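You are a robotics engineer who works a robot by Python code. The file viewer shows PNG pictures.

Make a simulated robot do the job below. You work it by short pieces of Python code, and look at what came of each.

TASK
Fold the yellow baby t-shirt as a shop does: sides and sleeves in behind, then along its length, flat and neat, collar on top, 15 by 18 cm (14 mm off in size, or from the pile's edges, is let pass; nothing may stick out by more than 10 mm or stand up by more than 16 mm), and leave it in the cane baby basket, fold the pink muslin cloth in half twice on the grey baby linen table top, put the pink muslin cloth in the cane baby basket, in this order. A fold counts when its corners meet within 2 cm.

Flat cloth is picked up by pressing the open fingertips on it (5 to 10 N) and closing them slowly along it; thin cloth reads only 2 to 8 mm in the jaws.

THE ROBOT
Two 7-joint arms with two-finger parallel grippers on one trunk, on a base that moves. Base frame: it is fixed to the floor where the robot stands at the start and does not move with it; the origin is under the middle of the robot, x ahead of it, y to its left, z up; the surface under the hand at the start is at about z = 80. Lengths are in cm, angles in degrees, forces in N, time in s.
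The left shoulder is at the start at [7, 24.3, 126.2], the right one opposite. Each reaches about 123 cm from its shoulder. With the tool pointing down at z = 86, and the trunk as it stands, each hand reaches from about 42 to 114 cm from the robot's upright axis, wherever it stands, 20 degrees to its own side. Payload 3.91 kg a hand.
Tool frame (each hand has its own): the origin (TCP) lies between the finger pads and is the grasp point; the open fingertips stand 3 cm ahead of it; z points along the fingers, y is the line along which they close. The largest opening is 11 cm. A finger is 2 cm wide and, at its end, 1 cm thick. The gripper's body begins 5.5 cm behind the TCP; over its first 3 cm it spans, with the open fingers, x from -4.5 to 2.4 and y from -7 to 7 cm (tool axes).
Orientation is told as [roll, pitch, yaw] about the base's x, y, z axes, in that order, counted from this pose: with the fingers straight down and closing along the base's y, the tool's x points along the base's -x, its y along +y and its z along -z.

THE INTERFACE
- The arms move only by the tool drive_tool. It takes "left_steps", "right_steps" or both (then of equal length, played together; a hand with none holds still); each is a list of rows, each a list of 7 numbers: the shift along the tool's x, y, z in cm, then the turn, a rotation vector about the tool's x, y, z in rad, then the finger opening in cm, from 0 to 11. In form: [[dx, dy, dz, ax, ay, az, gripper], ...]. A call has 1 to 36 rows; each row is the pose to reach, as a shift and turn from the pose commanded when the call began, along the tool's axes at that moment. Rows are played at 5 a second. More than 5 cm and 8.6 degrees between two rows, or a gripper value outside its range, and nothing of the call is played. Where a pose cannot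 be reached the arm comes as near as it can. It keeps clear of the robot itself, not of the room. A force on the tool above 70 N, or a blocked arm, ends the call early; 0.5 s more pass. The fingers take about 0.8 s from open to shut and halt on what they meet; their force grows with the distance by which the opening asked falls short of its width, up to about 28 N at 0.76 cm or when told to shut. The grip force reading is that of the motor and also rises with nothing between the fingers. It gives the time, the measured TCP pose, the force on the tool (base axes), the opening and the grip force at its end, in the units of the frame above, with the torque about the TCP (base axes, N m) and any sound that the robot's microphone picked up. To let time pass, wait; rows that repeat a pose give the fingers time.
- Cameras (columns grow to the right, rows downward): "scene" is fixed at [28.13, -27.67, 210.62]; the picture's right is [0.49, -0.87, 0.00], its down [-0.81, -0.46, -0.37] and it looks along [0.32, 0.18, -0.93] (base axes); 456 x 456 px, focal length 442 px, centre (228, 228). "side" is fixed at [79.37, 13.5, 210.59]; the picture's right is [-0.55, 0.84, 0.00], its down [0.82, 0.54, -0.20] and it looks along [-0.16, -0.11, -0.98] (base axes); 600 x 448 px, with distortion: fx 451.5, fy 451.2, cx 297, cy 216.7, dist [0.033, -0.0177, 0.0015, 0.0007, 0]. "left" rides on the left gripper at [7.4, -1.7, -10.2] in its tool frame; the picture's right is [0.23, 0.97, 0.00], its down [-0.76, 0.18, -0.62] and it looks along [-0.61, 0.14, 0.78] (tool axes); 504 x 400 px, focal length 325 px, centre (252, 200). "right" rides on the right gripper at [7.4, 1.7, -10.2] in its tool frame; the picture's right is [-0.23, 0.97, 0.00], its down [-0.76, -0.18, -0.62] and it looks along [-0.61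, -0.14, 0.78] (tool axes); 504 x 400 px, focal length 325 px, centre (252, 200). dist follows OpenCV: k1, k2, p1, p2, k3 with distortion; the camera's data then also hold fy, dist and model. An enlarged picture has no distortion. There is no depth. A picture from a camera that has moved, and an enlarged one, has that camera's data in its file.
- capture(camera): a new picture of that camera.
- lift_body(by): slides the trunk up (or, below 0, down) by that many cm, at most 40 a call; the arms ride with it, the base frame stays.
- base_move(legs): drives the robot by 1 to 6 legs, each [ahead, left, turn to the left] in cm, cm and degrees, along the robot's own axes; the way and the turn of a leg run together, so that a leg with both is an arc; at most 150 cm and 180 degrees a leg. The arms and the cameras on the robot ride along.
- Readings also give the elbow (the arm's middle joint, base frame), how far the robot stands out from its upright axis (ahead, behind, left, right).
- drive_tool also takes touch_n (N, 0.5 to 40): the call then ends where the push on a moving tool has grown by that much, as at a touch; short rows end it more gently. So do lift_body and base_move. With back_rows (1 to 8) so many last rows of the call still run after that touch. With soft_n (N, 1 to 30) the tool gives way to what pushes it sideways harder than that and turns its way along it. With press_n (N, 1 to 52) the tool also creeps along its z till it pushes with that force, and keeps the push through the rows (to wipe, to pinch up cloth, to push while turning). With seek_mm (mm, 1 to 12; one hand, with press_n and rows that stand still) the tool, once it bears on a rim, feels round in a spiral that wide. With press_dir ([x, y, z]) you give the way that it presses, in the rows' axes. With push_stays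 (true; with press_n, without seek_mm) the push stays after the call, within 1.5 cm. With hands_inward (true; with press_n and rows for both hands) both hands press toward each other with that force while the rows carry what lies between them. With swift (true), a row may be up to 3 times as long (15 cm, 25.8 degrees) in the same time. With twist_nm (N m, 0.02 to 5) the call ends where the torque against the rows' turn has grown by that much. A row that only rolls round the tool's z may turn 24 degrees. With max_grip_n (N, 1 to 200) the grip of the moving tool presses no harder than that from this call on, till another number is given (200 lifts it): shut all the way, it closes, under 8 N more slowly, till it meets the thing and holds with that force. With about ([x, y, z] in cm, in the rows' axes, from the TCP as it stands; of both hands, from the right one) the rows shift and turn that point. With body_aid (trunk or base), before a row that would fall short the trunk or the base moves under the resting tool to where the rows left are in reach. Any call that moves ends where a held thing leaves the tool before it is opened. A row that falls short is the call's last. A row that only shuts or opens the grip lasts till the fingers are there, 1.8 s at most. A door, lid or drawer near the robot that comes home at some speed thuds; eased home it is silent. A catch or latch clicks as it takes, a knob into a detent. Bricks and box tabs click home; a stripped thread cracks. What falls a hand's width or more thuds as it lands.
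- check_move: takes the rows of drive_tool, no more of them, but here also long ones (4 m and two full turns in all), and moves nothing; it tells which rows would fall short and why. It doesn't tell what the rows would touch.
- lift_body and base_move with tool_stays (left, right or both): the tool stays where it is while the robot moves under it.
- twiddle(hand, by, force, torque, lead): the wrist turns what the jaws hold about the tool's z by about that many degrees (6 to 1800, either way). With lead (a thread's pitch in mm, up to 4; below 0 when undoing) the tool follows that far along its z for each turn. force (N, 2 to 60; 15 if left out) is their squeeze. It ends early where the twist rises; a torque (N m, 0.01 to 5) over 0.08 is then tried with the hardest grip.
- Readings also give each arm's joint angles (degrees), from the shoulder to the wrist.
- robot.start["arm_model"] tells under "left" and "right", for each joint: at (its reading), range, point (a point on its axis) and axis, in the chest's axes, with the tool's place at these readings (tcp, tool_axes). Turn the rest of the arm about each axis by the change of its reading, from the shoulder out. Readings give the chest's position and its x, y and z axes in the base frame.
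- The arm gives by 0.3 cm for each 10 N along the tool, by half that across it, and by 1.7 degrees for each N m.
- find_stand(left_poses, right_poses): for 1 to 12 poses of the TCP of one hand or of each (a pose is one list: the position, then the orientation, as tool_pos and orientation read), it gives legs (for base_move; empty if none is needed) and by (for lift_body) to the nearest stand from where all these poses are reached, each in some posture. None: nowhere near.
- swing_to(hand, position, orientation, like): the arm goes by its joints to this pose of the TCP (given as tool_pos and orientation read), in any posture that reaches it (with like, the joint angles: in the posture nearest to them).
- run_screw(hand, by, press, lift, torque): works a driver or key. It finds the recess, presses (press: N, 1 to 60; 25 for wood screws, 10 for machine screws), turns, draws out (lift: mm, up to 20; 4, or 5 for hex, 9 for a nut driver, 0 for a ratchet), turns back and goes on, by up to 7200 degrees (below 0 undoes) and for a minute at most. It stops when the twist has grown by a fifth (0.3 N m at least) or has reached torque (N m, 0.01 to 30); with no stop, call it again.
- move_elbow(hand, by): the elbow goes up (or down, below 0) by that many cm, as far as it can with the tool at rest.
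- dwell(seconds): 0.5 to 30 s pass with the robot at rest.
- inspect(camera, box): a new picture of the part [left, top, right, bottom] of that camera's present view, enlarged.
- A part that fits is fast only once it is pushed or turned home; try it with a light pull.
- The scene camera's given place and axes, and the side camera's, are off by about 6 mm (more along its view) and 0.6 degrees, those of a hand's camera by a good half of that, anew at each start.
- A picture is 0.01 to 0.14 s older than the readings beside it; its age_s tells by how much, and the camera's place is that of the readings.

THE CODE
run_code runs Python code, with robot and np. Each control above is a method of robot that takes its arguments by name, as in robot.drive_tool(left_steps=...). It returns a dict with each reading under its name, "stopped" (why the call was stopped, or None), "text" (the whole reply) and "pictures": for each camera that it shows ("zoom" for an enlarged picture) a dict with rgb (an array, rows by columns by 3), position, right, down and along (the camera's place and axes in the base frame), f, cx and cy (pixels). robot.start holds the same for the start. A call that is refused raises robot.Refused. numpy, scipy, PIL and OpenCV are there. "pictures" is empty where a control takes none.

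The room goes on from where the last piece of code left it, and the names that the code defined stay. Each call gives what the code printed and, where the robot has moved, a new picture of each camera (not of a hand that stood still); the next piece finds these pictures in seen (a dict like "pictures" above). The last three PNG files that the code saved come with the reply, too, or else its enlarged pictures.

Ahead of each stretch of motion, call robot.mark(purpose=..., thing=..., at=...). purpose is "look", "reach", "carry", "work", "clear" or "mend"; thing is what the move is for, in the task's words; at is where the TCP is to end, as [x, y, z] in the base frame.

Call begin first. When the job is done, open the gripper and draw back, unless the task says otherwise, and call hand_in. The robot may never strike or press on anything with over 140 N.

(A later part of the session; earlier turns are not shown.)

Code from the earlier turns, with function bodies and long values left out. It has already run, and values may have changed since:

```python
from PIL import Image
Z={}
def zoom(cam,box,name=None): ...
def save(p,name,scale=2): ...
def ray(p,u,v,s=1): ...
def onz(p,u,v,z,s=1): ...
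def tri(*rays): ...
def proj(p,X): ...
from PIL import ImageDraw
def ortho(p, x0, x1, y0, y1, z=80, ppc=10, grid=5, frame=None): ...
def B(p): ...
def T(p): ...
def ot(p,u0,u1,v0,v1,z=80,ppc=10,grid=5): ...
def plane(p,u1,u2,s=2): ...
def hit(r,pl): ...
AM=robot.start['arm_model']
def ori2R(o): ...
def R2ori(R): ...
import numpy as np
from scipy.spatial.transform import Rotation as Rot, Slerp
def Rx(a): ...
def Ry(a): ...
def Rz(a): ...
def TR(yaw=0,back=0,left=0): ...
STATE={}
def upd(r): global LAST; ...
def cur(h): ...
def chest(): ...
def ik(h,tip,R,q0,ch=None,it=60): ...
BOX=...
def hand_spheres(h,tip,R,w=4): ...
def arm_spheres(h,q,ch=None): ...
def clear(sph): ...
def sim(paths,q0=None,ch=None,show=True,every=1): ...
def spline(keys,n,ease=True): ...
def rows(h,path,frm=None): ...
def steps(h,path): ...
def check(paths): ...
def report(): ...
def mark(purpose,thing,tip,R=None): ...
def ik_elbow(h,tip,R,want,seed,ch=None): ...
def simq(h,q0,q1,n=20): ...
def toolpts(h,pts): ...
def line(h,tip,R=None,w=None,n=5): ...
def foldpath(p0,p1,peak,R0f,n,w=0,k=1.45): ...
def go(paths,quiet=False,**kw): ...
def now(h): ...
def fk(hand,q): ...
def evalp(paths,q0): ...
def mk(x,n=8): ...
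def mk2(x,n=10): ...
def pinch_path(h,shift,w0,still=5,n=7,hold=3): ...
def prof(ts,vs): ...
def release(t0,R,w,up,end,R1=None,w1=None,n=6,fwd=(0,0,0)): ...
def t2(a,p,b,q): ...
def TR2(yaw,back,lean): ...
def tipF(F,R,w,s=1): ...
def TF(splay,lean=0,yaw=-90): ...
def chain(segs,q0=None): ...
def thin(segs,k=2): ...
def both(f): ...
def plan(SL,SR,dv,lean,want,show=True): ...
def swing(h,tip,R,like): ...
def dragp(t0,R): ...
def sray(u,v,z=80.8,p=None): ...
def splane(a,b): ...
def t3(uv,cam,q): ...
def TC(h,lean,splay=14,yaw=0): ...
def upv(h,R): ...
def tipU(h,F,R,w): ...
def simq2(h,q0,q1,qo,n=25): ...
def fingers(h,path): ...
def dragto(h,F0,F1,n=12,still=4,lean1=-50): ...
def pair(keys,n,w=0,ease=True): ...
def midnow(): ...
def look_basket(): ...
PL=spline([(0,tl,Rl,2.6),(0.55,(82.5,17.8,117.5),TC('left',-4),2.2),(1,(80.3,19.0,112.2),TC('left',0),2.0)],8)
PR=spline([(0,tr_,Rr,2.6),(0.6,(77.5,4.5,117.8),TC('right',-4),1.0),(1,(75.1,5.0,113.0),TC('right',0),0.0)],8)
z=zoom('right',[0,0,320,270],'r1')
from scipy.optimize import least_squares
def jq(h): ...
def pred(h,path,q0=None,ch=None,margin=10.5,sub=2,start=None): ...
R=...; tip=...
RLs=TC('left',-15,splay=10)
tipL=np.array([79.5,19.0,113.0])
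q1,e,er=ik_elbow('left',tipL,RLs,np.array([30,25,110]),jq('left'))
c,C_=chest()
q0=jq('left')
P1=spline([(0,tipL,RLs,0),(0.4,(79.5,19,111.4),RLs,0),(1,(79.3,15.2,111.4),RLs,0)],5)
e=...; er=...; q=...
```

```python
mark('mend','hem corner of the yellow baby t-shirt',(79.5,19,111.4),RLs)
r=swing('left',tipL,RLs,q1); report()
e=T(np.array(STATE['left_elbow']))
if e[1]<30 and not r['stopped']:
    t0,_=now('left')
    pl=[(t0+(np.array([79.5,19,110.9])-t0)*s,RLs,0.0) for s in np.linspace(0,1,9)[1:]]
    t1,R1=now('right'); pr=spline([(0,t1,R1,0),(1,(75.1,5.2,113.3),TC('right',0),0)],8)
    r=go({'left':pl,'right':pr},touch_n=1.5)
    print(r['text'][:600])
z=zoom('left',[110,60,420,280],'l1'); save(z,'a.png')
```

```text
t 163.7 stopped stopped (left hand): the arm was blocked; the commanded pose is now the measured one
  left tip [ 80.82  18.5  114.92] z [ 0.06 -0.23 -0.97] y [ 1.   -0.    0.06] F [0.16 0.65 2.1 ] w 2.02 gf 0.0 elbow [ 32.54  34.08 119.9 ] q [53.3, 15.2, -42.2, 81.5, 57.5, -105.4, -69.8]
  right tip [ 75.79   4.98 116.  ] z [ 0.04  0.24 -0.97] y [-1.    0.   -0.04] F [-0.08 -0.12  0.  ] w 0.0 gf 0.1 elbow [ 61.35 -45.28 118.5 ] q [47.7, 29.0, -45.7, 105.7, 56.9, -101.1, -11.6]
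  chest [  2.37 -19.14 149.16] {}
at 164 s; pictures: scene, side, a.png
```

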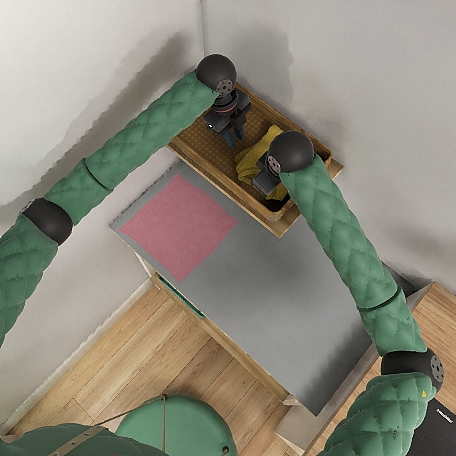

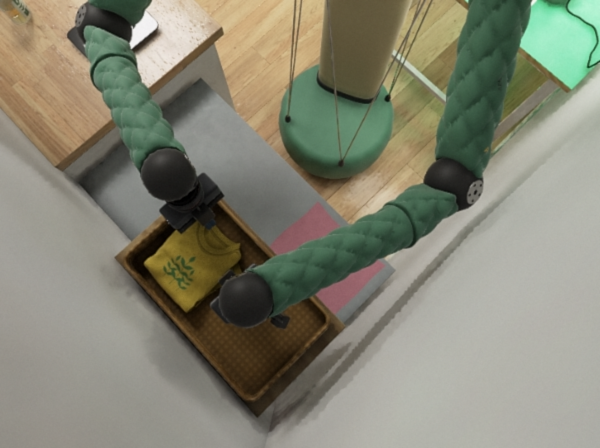

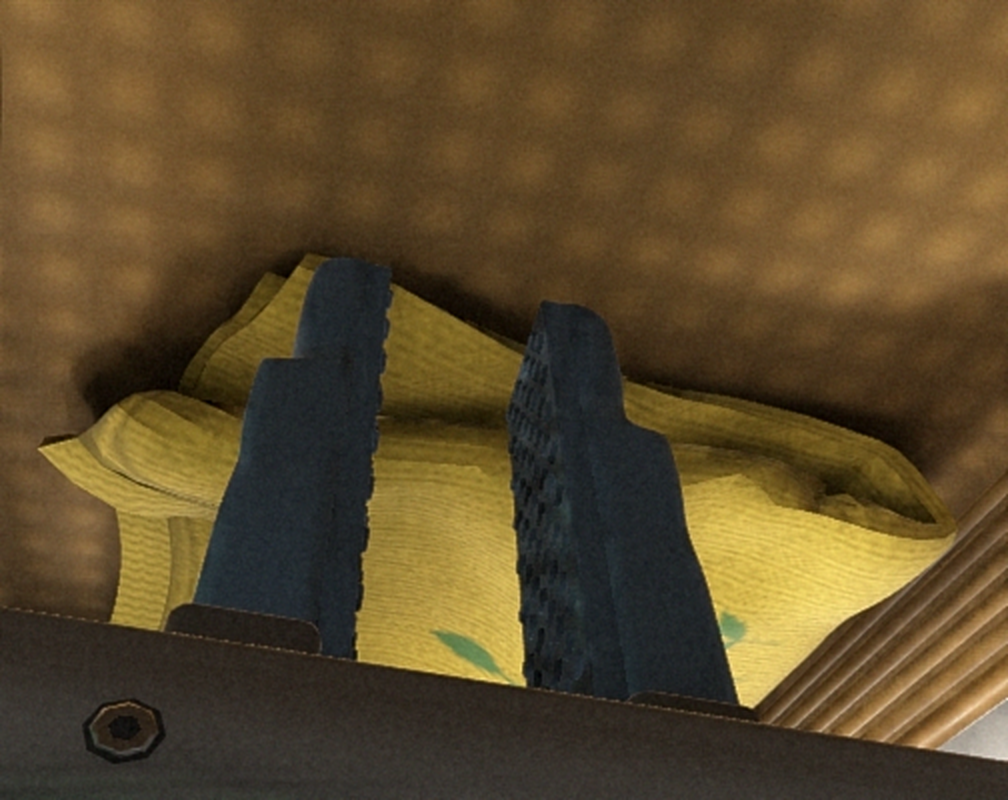

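```python
print(r['text'])
z=zoom('side',[390,120,520,250],'e1'); save(z,'a.png',1)
z=zoom('scene',[0,160,110,270],'e2'); save(z,'b.png',1)
```

```text
clock: 163.7
left_tool_pos: [82.89, 1.44, 117.83]
left_orientation: [3.6, -13.5, -103.3]
left_wrist_force: [0.3, 0.6, 2.1]
left_torque: [0.1, 0.09, 0.05]
left_gripper_width: 2.02
left_gripper_force: 0.0
left_joint angles: [53.3, 15.2, -42.2, 81.5, 57.5, -105.4, -69.8]
left_elbow: [39.1, 26.3, 119.9]
right_tool_pos: [74.81, -12.09, 118.91]
right_orientation: [-2.6, -13.9, 78.0]
right_wrist_force: [-0.1, -0.1, 0.0]
right_torque: [0.01, -0.01, -0.01]
right_gripper_width: 0.0
right_gripper_force: 0.1
right_joint angles: [47.7, 29.0, -45.7, 105.7, 56.9, -101.1, -11.6]
right_elbow: [50.2, -57.4, 118.5]
the left forearm leant on something, up to 38 N
trunk travel left (down, up): [-93.7, 0.3]
robot x, y, heading: [-3.39, -19.38, 11.7]
stands out: [96.0, 27.0, 46.0, 58.0]
chest position: [-1.79, -19.2, 149.16]
chest axes: [[0.9786, 0.2053, -0.011], [-0.2053, 0.9787, 0.0007], [0.0109, 0.0016, 0.9999]]
stops so far: 2
stopped (left hand): the arm was blocked; the commanded pose is now the measured one
at 164 s; pictures: a.png, b.png
```

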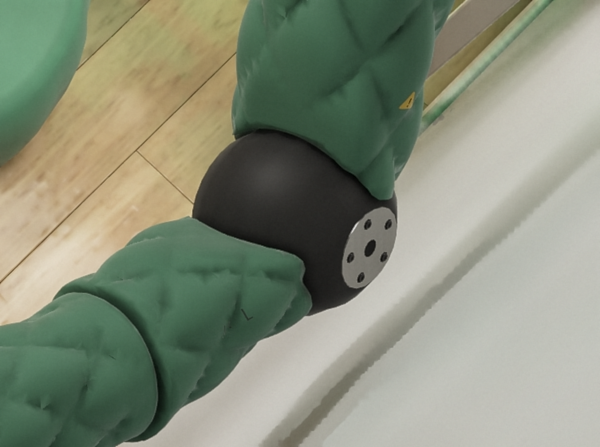

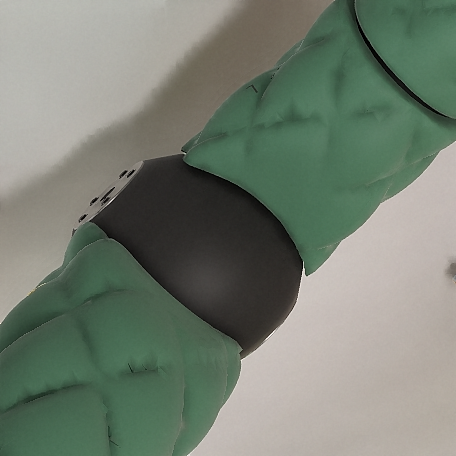

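```python
X,e=tri(ray(Z['e1'],297,222,1),ray(Z['e2'],190,258,1)); print('ball',T(X).round(1),e)
X,e=tri(ray(Z['e1'],370,248,1),ray(Z['e2'],108,195,1)); print('cap',T(X).round(1),e)
ps=robot.capture(camera='scene')['pictures']['scene']; pd=robot.capture(camera='side')['pictures']['side']
def overlay(p,segs,name,sc=2):
    im=Image.fromarray(p['rgb']).resize((p['rgb'].shape[1]*sc,p['rgb'].shape[0]*sc),Image.LANCZOS); d=ImageDraw.Draw(im)
    for a,b,col in segs:
        pts=[tuple(np.array(proj(p,B(np.array(a)+(np.array(b)-np.array(a))*s)))[:2]*sc) for s in np.linspace(0,1,12)]
        d.line(pts,fill=col,width=1)
    im.save(name)
segs=[((-30,43.3,0),(96,43.3,0),'red'),((96.2,43.3,0),(96.2,43.3,170),'red'),((0,43.3,120),(96,43.3,120),'cyan'),((32.5,34,120),(32.5,43.3,120),'yellow')]
overlay(ps,segs,'a.png'); overlay(pd,segs,'b.png')
```

```text
ball [ 34.   34.9 119.1] [0.42, 0.42]
cap [ 33.5  38.8 122.4] [0.3, 0.3]
Traceback (most recent call last):
  File "code85", line 12, in <module>
    overlay(ps,segs,'a.png'); overlay(pd,segs,'b.png')
    ~~~~~~~^^^^^^^^^^^^^^^^^
  File "code85", line 9, in overlay
    d.line(pts,fill=col,width=1)
    ~~~~~~^^^^^^^^^^^^^^^^^^^^^^
ValueError: incorrect coordinate type
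at 164 s; pictures: none, as the robot has not moved
```

```python
print(proj(ps,B(np.array([50,43,0.]))))
def overlay(p,segs,name,sc=2):
    im=Image.fromarray(p['rgb']).resize((p['rgb'].shape[1]*sc,p['rgb'].shape[0]*sc),Image.LANCZOS); d=ImageDraw.Draw(im)
    for a,b,col in segs:
        pts=[tuple(float(x) for x in np.ravel(proj(p,B(np.array(a,float)+(np.array(b)-np.array(a))*s)))[:2]*sc) for s in np.linspace(0,1,12)]
        d.line(pts,fill=col,width=1)
    im.save(name)
overlay(ps,segs,'a.png'); overlay(pd,segs,'b.png')
```

```text
[[152.91 282.03]]
at 164 s; pictures: a.png, b.png
```

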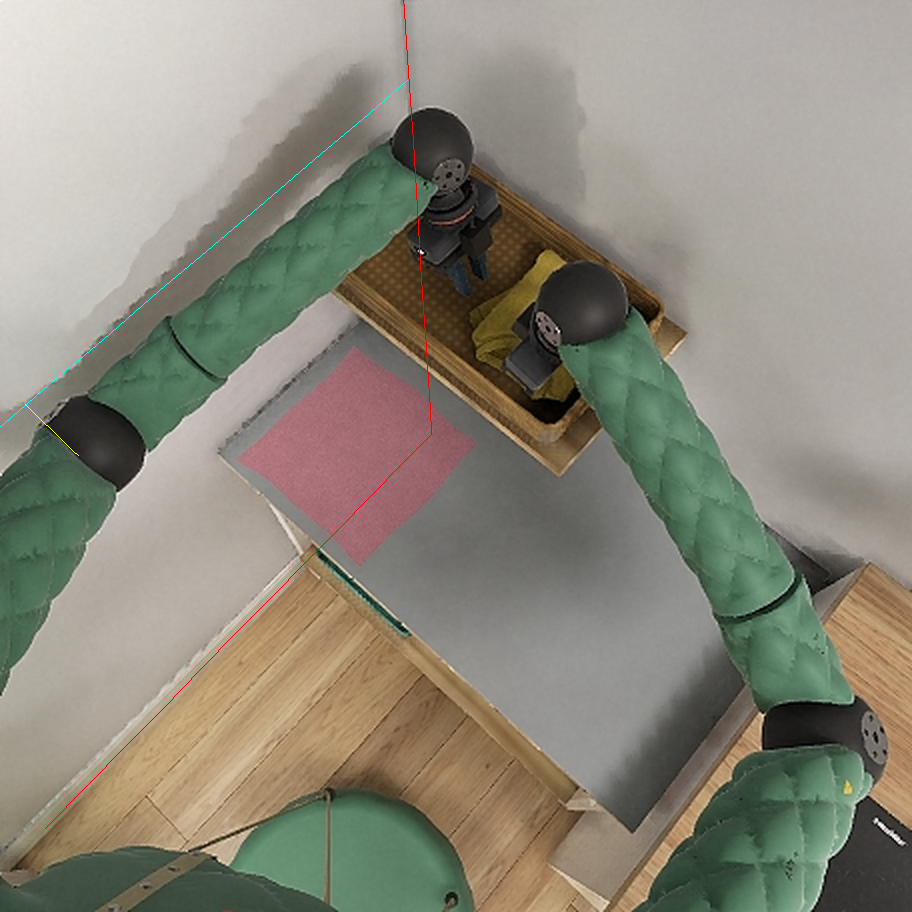

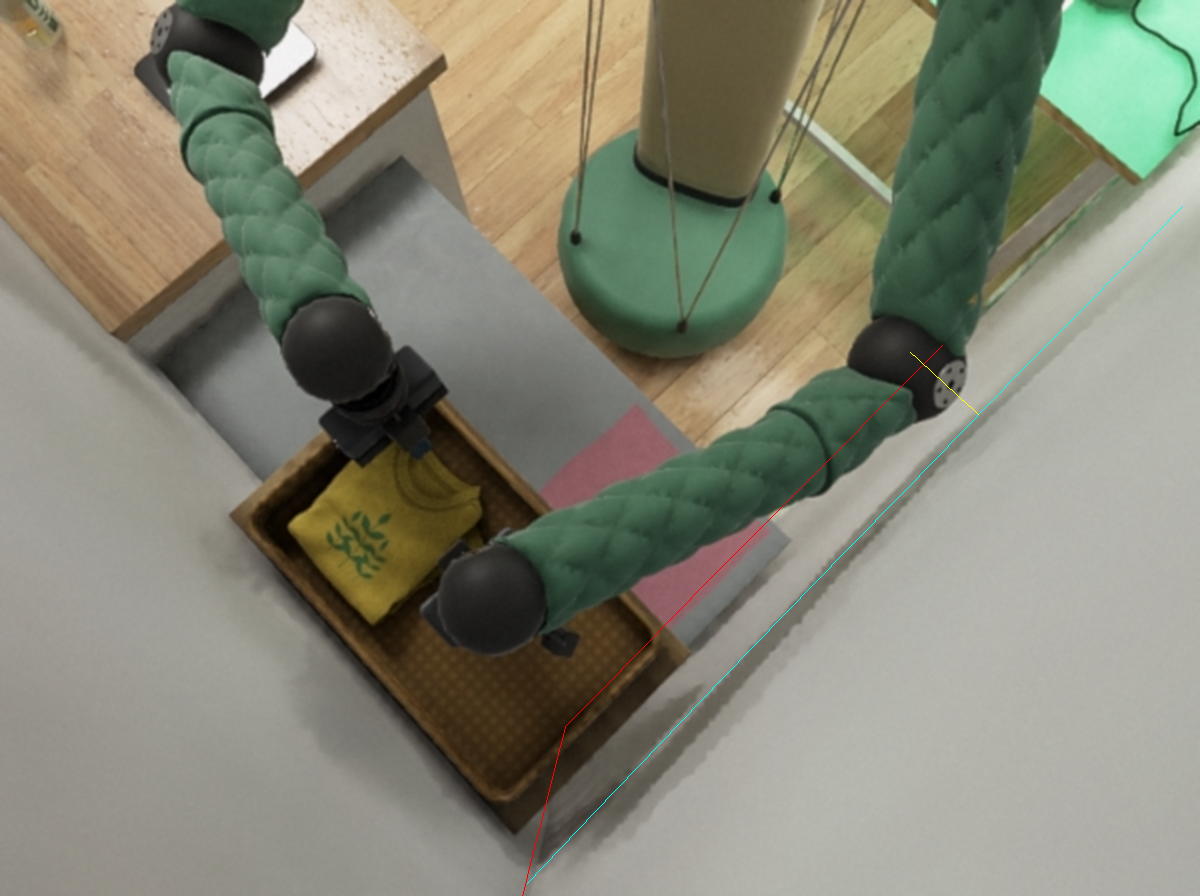

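```python
BOX['wallL']=([-100,42.5,0],[120,60,260])
r=swing('left',tipL,RLs,q1); report()
print([k for k in r if 'leant' in k])
```

```text
t 164.8 stopped stopped (left hand): the arm was blocked; the commanded pose is now the measured one
  left tip [ 80.11  18.8  113.63] z [ 0.18 -0.19 -0.96] y [0.98 0.   0.18] F [-0.11  0.49  2.3 ] w 2.02 gf 0.0 elbow [ 29.81  35.33 118.  ] q [50.4, 17.7, -42.7, 87.0, 53.4, -99.6, -69.9]
  right tip [ 75.81   4.99 115.97] z [ 0.04  0.24 -0.97] y [-1.    0.   -0.04] F [-0.06  0.29 -0.4 ] w 0.0 gf 0.0 elbow [ 61.33 -45.18 118.5 ] q [47.8, 28.9, -45.7, 105.5, 56.9, -101.0, -11.7]
  chest [  2.29 -19.19 149.16] {}
['the left forearm leant on something, up to 41 N']
at 165 s; pictures: scene, left, side
```

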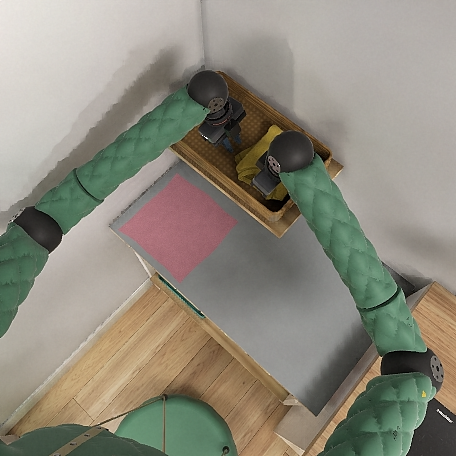

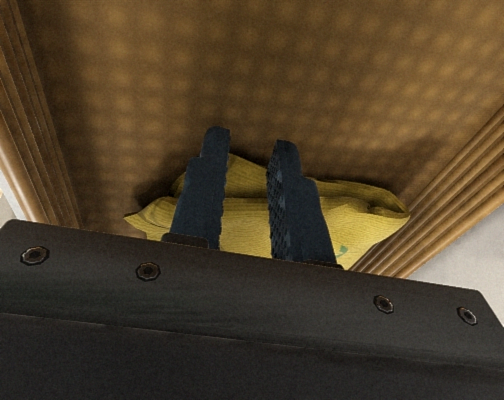

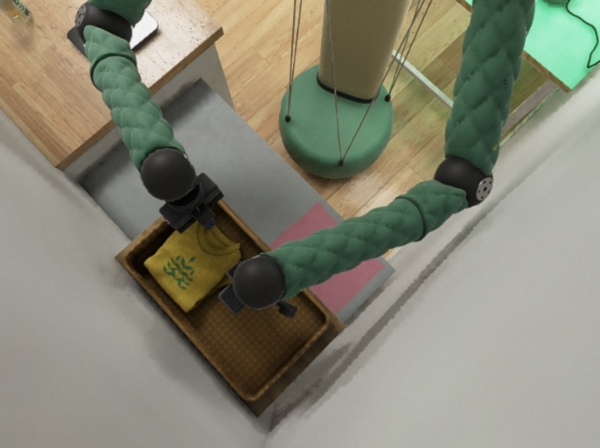

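```python
mark('mend','left elbow away from the wall',*cur('left'))
r=upd(robot.move_elbow(hand='left',by=-5)); CMD={h:cur(h) for h in('left','right')}; report()
print([k for k in r if 'leant' in k])
```

```text
t 166.1 stopped None
  left tip [ 80.1   18.75 113.67] z [ 0.18 -0.19 -0.96] y [0.98 0.   0.18] F [0.09 0.53 2.5 ] w 2.02 gf 0.1 elbow [ 30.61  27.51 112.7 ] q [43.8, 8.9, -28.6, 87.2, 39.8, -108.2, -78.3]
  right tip [ 75.8    4.92 115.98] z [ 0.04  0.24 -0.97] y [-1.    0.   -0.04] F [ 0.14 -0.17 -0.4 ] w 0.0 gf 0.1 elbow [ 61.33 -45.18 118.5 ] q [47.8, 28.9, -45.8, 105.6, 56.9, -101.1, -11.6]
  chest [  2.35 -19.26 149.14] {}
[]
at 166 s; pictures: scene, side
```

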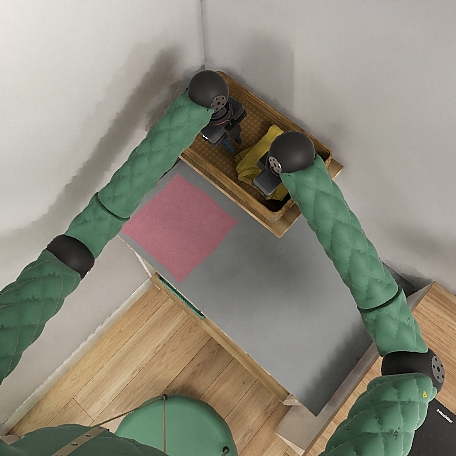

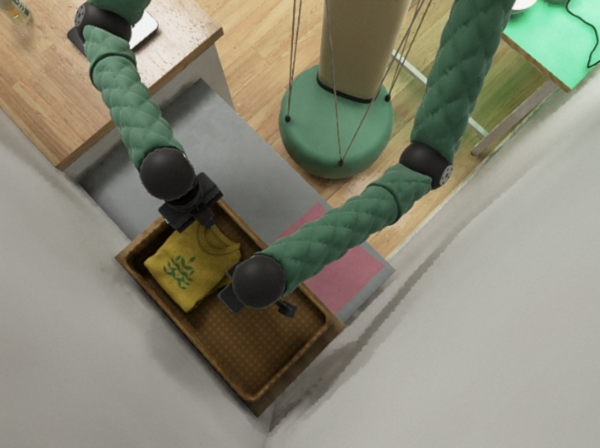

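```python
t0,Rc0=now('left')
for q,e,er in pred('left',[(t0,Rc0,0)],[53.3,15.2,-42.2,81.5,57.5,-105.4,-69.8]): print('test',q.round(1),e.round(1))
pl=spline([(0,t0,Rc0,2.0),(0.5,(79.5,19.0,112.6),RLs,0),(1,(79.5,19,110.9),RLs,0)],8,False)
for q,e,er in pred('left',pl+[(np.array([79.3,15.2,111.5]),RLs,0)]): print(q.round(),e.round(1),round(er,2))
```

```text
test [ 50.5  17.3 -42.7  85.7  53.3 -99.3 -70.5] [ 30.7  35.3 117.8]
[  45.   11.  -32.   87.   42. -105.  -77.] [ 30.6  29.7 113.2] 0.0
[  44.   12.  -32.   88.   42. -104.  -77.] [ 29.9  29.8 112.7] 0.0
[  43.   12.  -32.   89.   41. -103.  -77.] [ 29.4  30.  112.4] 0.0
[  43.   12.  -32.   89.   41. -102.  -77.] [ 29.2  30.  112.2] 0.0
[  43.   12.  -32.   89.   41. -102.  -77.] [ 29.1  29.9 112.1] 0.0
[  43.   12.  -32.   89.   41. -101.  -77.] [ 28.9  29.9 111.9] 0.0
[  42.   12.  -32.   89.   41. -101.  -78.] [ 28.8  29.9 111.8] 0.0
[  42.   12.  -32.   88.   41. -101.  -78.] [ 28.6  29.8 111.6] 0.0
[  42.   10.  -34.   90.   39. -102.  -75.] [ 29.3  28.2 111.1] 0.0
at 166 s; pictures: none, as the robot has not moved
```

```python
mark('mend','hem corner of the yellow baby t-shirt',(79.5,19,111.4),RLs)
t1,R1=now('right'); pr=spline([(0,t1,R1,0),(0.6,(75.1,5.2,113.6),TC('right',0),0),(1,(75.1,5.2,113.2),TC('right',0),0)],8,False)
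r=go({'left':pl,'right':pr},touch_n=2)
print([k for k in r if 'leant' in k])
z=zoom('left',[110,60,420,280],'l1'); save(z,'a.png')
z=zoom('right',[0,0,360,270],'r1'); save(z,'b.png')
```

```text
t 168.3 stopped stopped in row 8 (left hand): the force on the tool changed by as much as was asked; the commanded pose now lies on the row's line, as far along as the tool got
  left tip [ 79.48  19.01 111.89] z [ 0.25 -0.18 -0.95] y [ 0.97 -0.    0.26] F [-0.39  0.84  1.3 ] w 0.0 gf 14.8 elbow [ 28.34  28.04 111.1 ] q [41.1, 10.4, -29.1, 90.1, 38.3, -103.6, -79.1]
  right tip [ 75.09   5.18 113.38] z [ 0.    0.24 -0.97] y [-1.  0. -0.] F [-0.53  0.09  0.  ] w 0.0 gf 0.0 elbow [ 60.45 -45.38 117.2 ] q [46.1, 28.6, -45.9, 104.5, 57.4, -99.8, -11.9]
  chest [  2.31 -19.24 149.14] {}
[]
at 168 s; pictures: scene, right, left, side, a.png, b.png
```

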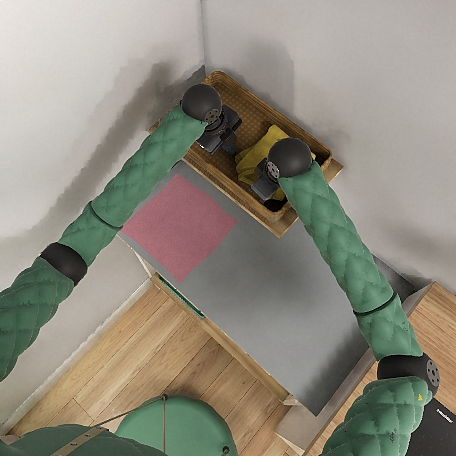

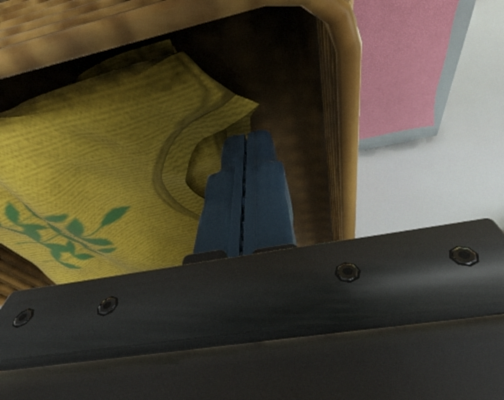

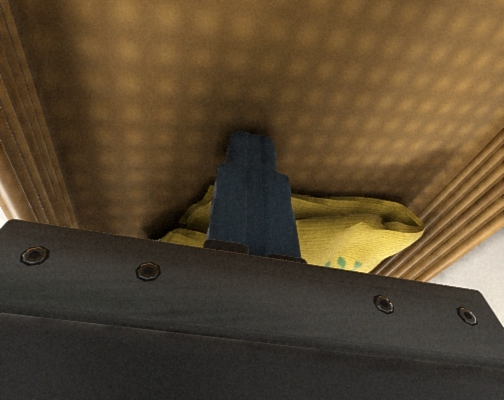

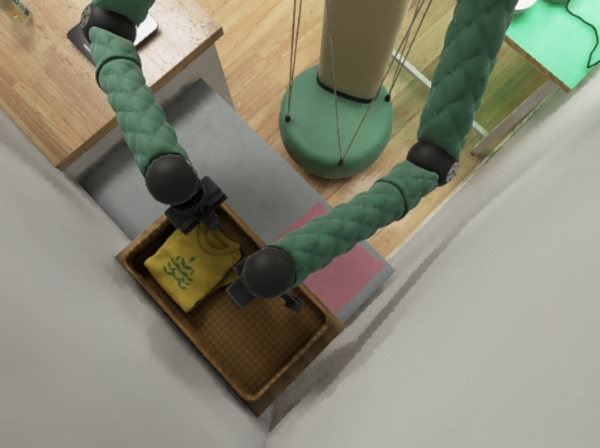

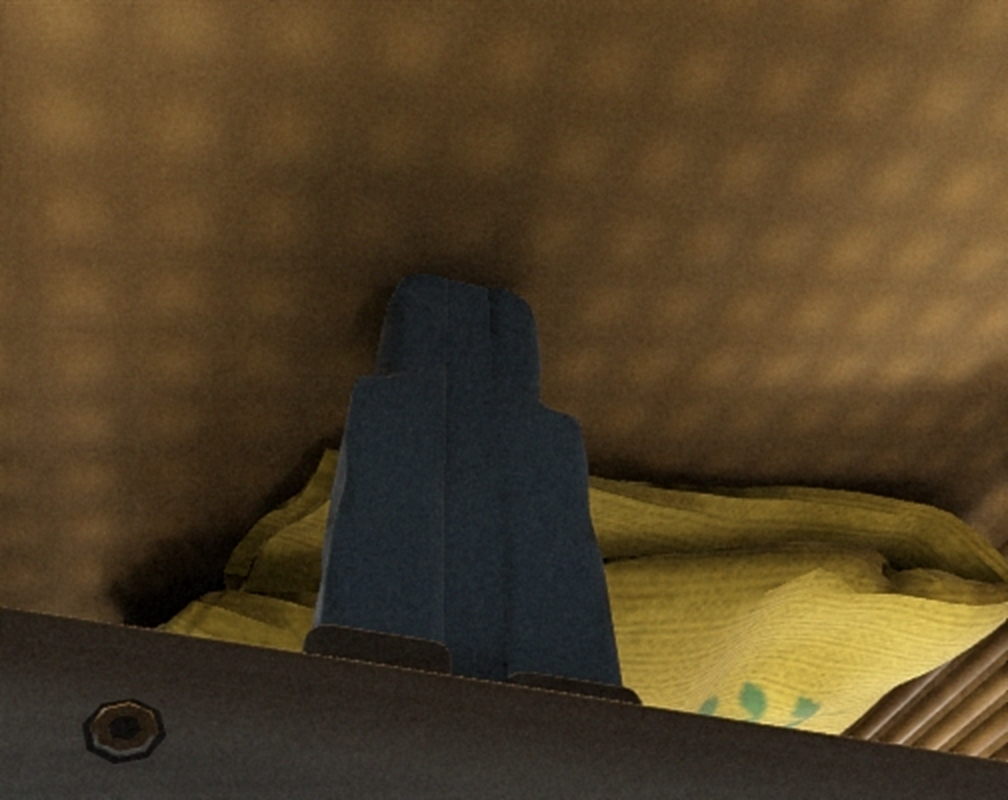

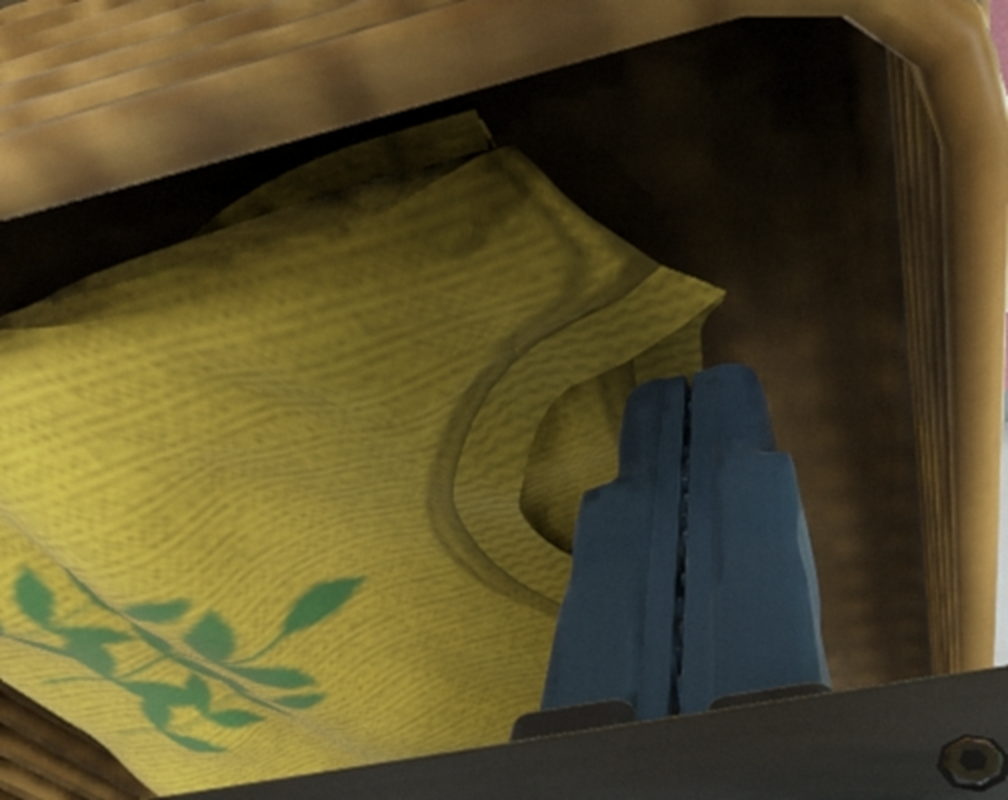

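```python
import cv2
pn=robot.capture(camera='left')['pictures']['left']; po=Z['left']
print(T(pn['position']),T(po['position']))
for z in np.arange(110.2,112.7,0.2):
    a=ot(pn,74,88,21.5,30,ppc=14,z=z,grid=1000).astype(float).mean(2)[20:,30:]; b=ot(po,74,88,21.5,30,ppc=14,z=z,grid=1000).astype(float).mean(2)[20:,30:]
    a=cv2.GaussianBlur(a,(0,0),1.5)-cv2.GaussianBlur(a,(0,0),9); b=cv2.GaussianBlur(b,(0,0),1.5)-cv2.GaussianBlur(b,(0,0),9)
    print(round(z,1),round(float((a*b).sum()/np.sqrt((a*a).sum()*(b*b).sum())),2),end=' | ')
Image.fromarray(ot(pn,68,96,4,32,ppc=32,z=111.6,grid=2)).save('a.png')
```

```text
[ 74.79  28.64 122.71] [ 78.77  28.97 125.99]
110.2 -0.11 | 110.4 -0.11 | 110.6 -0.11 | 110.8 -0.1 | 111.0 -0.09 | 111.2 -0.09 | 111.4 -0.09 | 111.6 -0.09 | 111.8 -0.1 | 112.0 -0.11 | 112.2 -0.12 | 112.4 -0.12 | 112.6 -0.13 |
at 168 s; pictures: a.png
```

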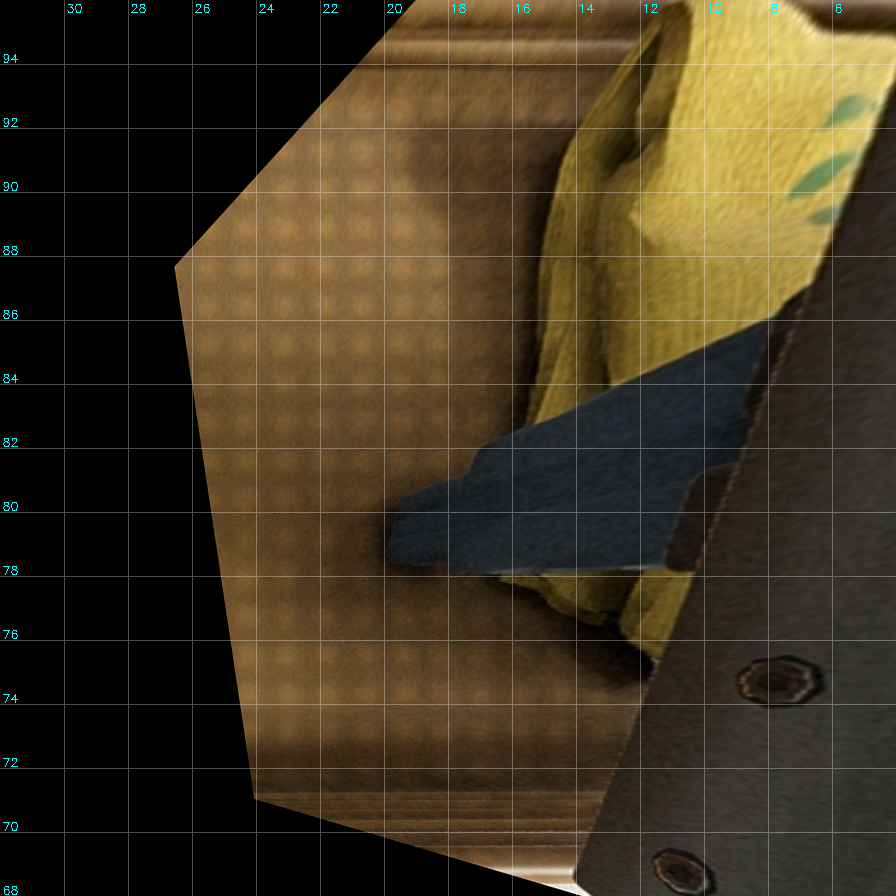

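```python
for z in np.arange(110.2,112.7,0.2):
    a=ot(pn,81,90,18.5,26,ppc=16,z=z,grid=1000).astype(float).mean(2)[14:,26:-30]; b=ot(po,81,90,18.5,26,ppc=16,z=z,grid=1000).astype(float).mean(2)[14:,26:-30]
    a=cv2.GaussianBlur(a,(0,0),1.5)-cv2.GaussianBlur(a,(0,0),7); b=cv2.GaussianBlur(b,(0,0),1.5)-cv2.GaussianBlur(b,(0,0),7)
    print(round(z,1),round(float((a*b).sum()/np.sqrt((a*a).sum()*(b*b).sum())),2),end=' | ')
```

```text
110.2 0.03 | 110.4 0.08 | 110.6 0.15 | 110.8 0.27 | 111.0 0.39 | 111.2 0.5 | 111.4 0.55 | 111.6 0.5 | 111.8 0.31 | 112.0 0.11 | 112.2 -0.07 | 112.4 -0.23 | 112.6 -0.21 |
at 168 s; pictures: none, as the robot has not moved
```

```python
t0,_=now('left'); t1,R1=now('right'); R1=TC('right',0)
mark('mend','hem corner of the yellow baby t-shirt',(79.1,15.2,111.93),RLs)
pl=spline([(0,t0,RLs,0),(0.35,(79.45,18.1,111.93),RLs,0),(1,(79.1,15.2,111.93),RLs,0)],11)
pr=spline([(0,t1,R1,0),(1,(75.1,5.2,111.82),R1,0)],4); pr+=[pr[-1]]*7
r=go({'left':pl,'right':pr},touch_n=8)
print([k for k in r if 'leant' in k])
z=zoom('left',[110,60,440,300],'l1'); save(z,'a.png')
z=zoom('right',[0,0,360,270],'r1'); save(z,'b.png')
look_basket()
```

```text
t 171.5 stopped None
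  left tip [ 79.18  15.   111.93] z [ 0.26 -0.17 -0.95] y [ 0.96 -0.    0.26] F [ 0.1   0.02 -0.1 ] w 0.0 gf 15.0 elbow [ 28.61  26.36 110.4 ] q [40.4, 8.8, -31.0, 92.0, 36.8, -103.9, -76.4]
  right tip [ 75.1    5.2  111.89] z [-0.    0.24 -0.97] y [-1.   -0.01  0.  ] F [ 0.23 -0.56  2.7 ] w 0.0 gf 0.0 elbow [ 60.16 -45.44 116.8 ] q [45.5, 28.5, -46.5, 103.6, 57.1, -99.0, -12.9]
  chest [  2.28 -19.3  149.14] {}
[]
at 172 s; pictures: scene, right, left, side, a.png, b.png, c.png
```

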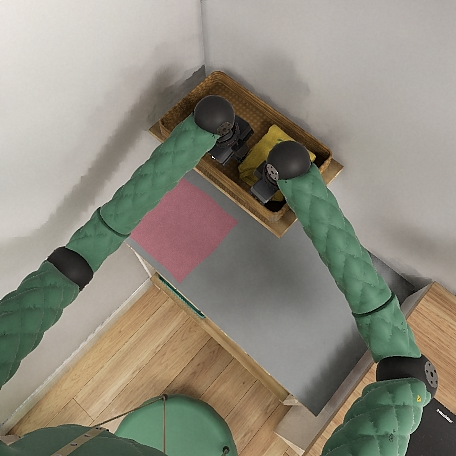

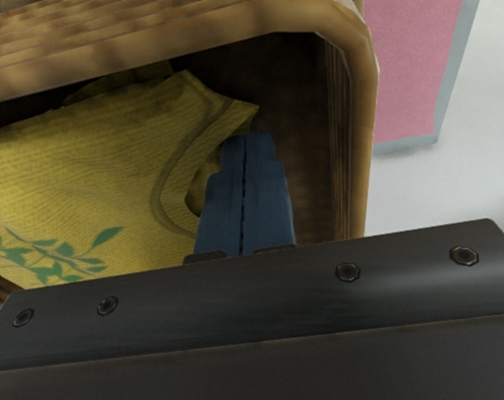

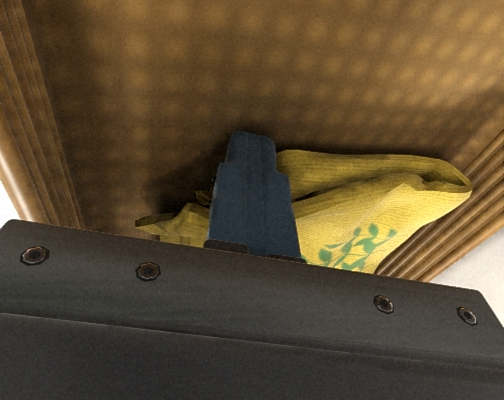

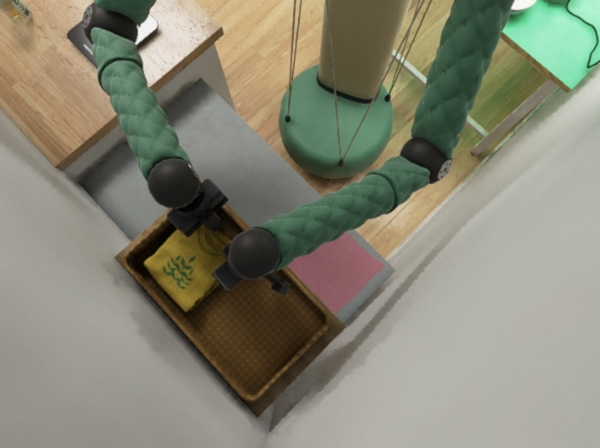

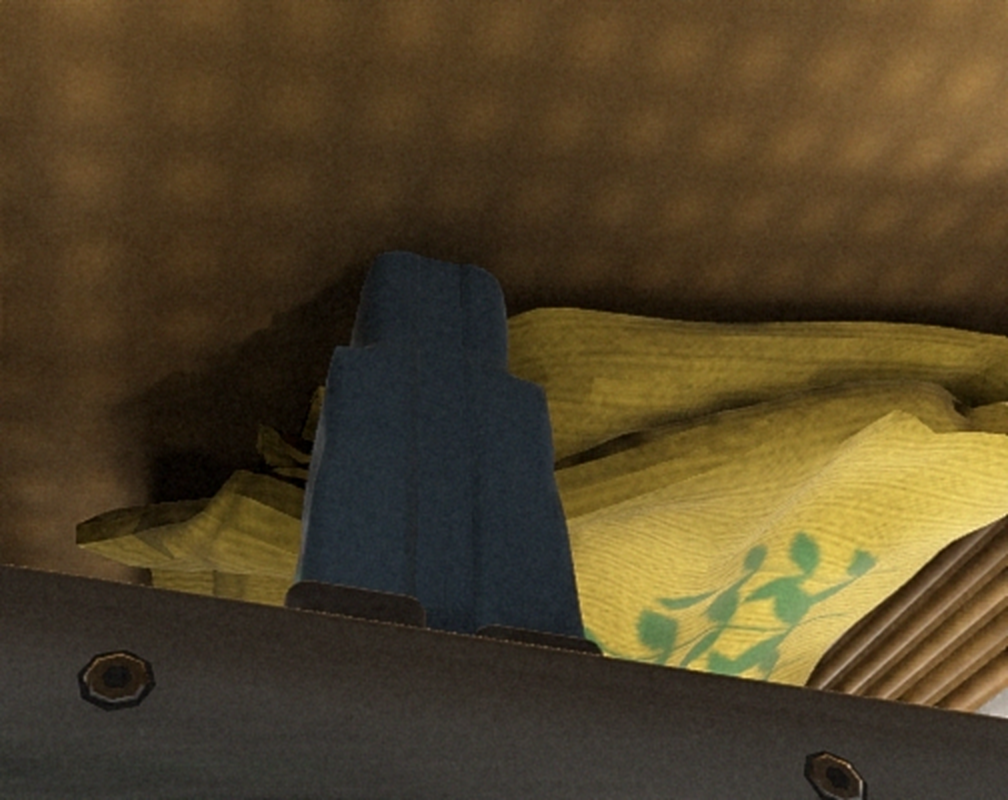

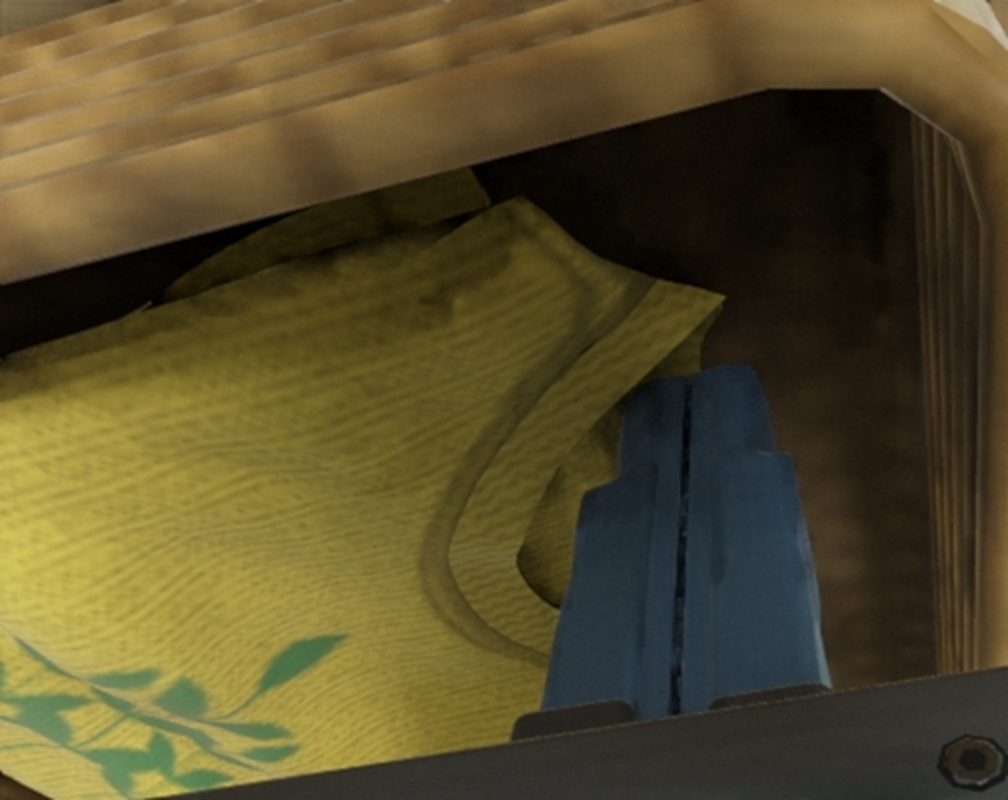

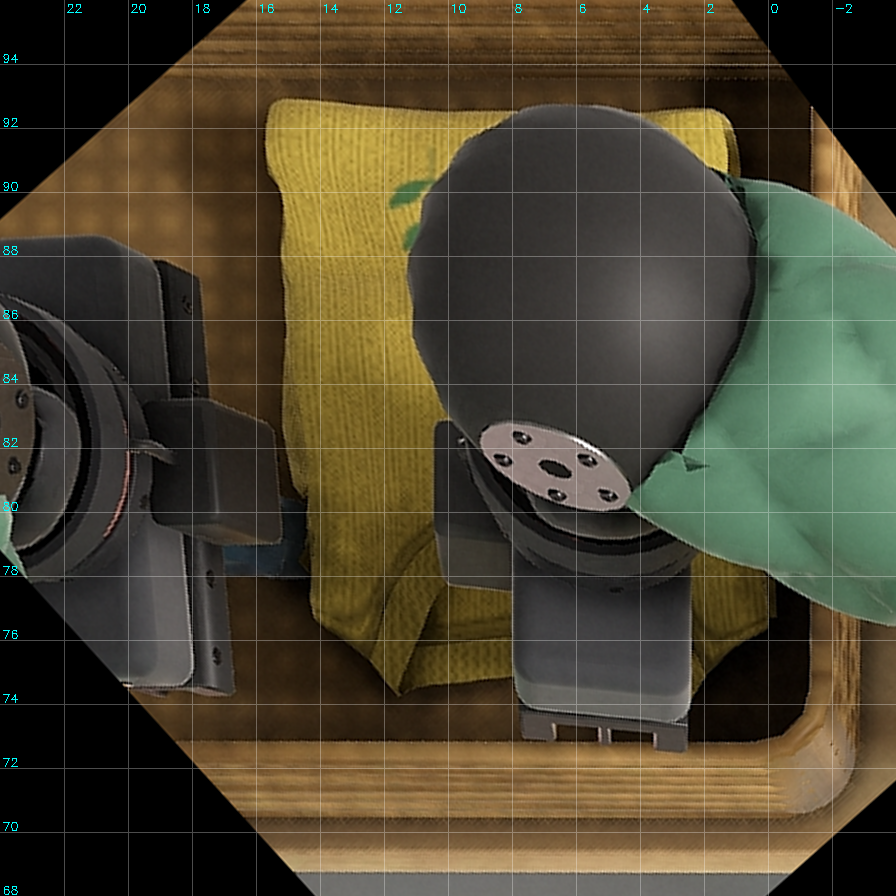

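```python
def elb(paths):
    for h,p in paths.items():
        o=pred(h,p); E=np.array([x[1] for x in o]); Q=np.array([x[0] for x in o])
        print(h,'elbow v range',E[:,1].min().round(1),E[:,1].max().round(1),'z min',E[:,2].min().round(1),'end',E[-1].round(1),'q',Q[-1].round(),'q6 min',Q[:,5].min().round(),'err',round(max(x[2] for x in o),2))
    return pred('left',paths['left']) if 'left' in paths else None
t0,_=now('left'); t1,R1=now('right')
RLh=TC('left',-16,splay=14); RRh=TC('right',-14,splay=14)
pl=spline([(0,t0,RLs,0),(0.25,(79.3,16.3,112.8),RLs,0),(0.6,(82,16.3,116.8),RLs,0.6),(1,(87.5,13.6,118.8),RLh,1.2)],9)
pr=spline([(0,t1,R1,0),(0.25,(75.1,5.2,112.2),R1,0),(0.6,(78.5,4.6,116.6),TC('right',-5),0.6),(1,(87.5,3.7,118.8),RRh,1.2)],9)
o=elb({'left':pl,'right':pr}); sim({'left':pl,'right':pr})
if max(x[1][1] for x in o)<31:
    mark('mend','fold end of the yellow baby t-shirt',pl[-1][0],RLh)
    r=go({'left':pl,'right':pr}); print([k for k in r if 'leant' in k])
    for h,n in(('left','a.png'),('right','b.png')):
        Z[h]=robot.capture(camera=h)['pictures'][h]; save(Z[h],n)
    look_basket()
```

```text
left elbow v range 25.2 28.0 z min 110.5 end [ 37.1  25.2 117.3] q [  51.    4.  -31.   78.   41. -101.  -78.] q6 min -105.0 err 0.0
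right elbow v range -45.2 -45.0 z min 116.6 end [ 64.5 -45.1 122.4] q [ 53.  30. -47.  96.  50. -94. -22.] q6 min -99.0 err 0.0
{'left hand rimF': (3.0, 0), 'left hand wallB': (5.7, 8), 'right hand rimF': (4.0, 0), 'right hand rimR': (5.0, 0), 'right hand wallB': (5.4, 8), 'arms': (2.7, 0)}
 elbows {'left': array([ 37.21,  24.06, 116.77]), 'right': array([ 64.44, -45.12, 122.33])} 
 q {'left': array([  50.,    3.,  -29.,   78.,   39., -102.,  -79.]), 'right': array([ 53.,  30., -47.,  96.,  50., -94., -22.])}
t 175.0 stopped None
  left tip [ 87.53  13.39 118.82] z [ 0.27 -0.24 -0.93] y [0.96 0.   0.28] F [-0.36  0.23 -0.1 ] w 1.19 gf 0.1 elbow [ 36.42  23.88 116.6 ] q [49.6, 2.9, -29.2, 80.4, 39.4, -103.1, -78.0]
  right tip [ 87.51   3.62 118.74] z [ 0.23  0.24 -0.94] y [-0.97 -0.   -0.24] F [ 0.06 -0.29  0.  ] w 1.22 gf 0.1 elbow [ 63.91 -45.74 122.6 ] q [53.2, 30.7, -46.6, 97.7, 50.4, -94.8, -21.6]
  chest [  2.47 -19.32 149.14] {}
[]
at 175 s; pictures: scene, right, left, side, a.png, b.png, c.png
```

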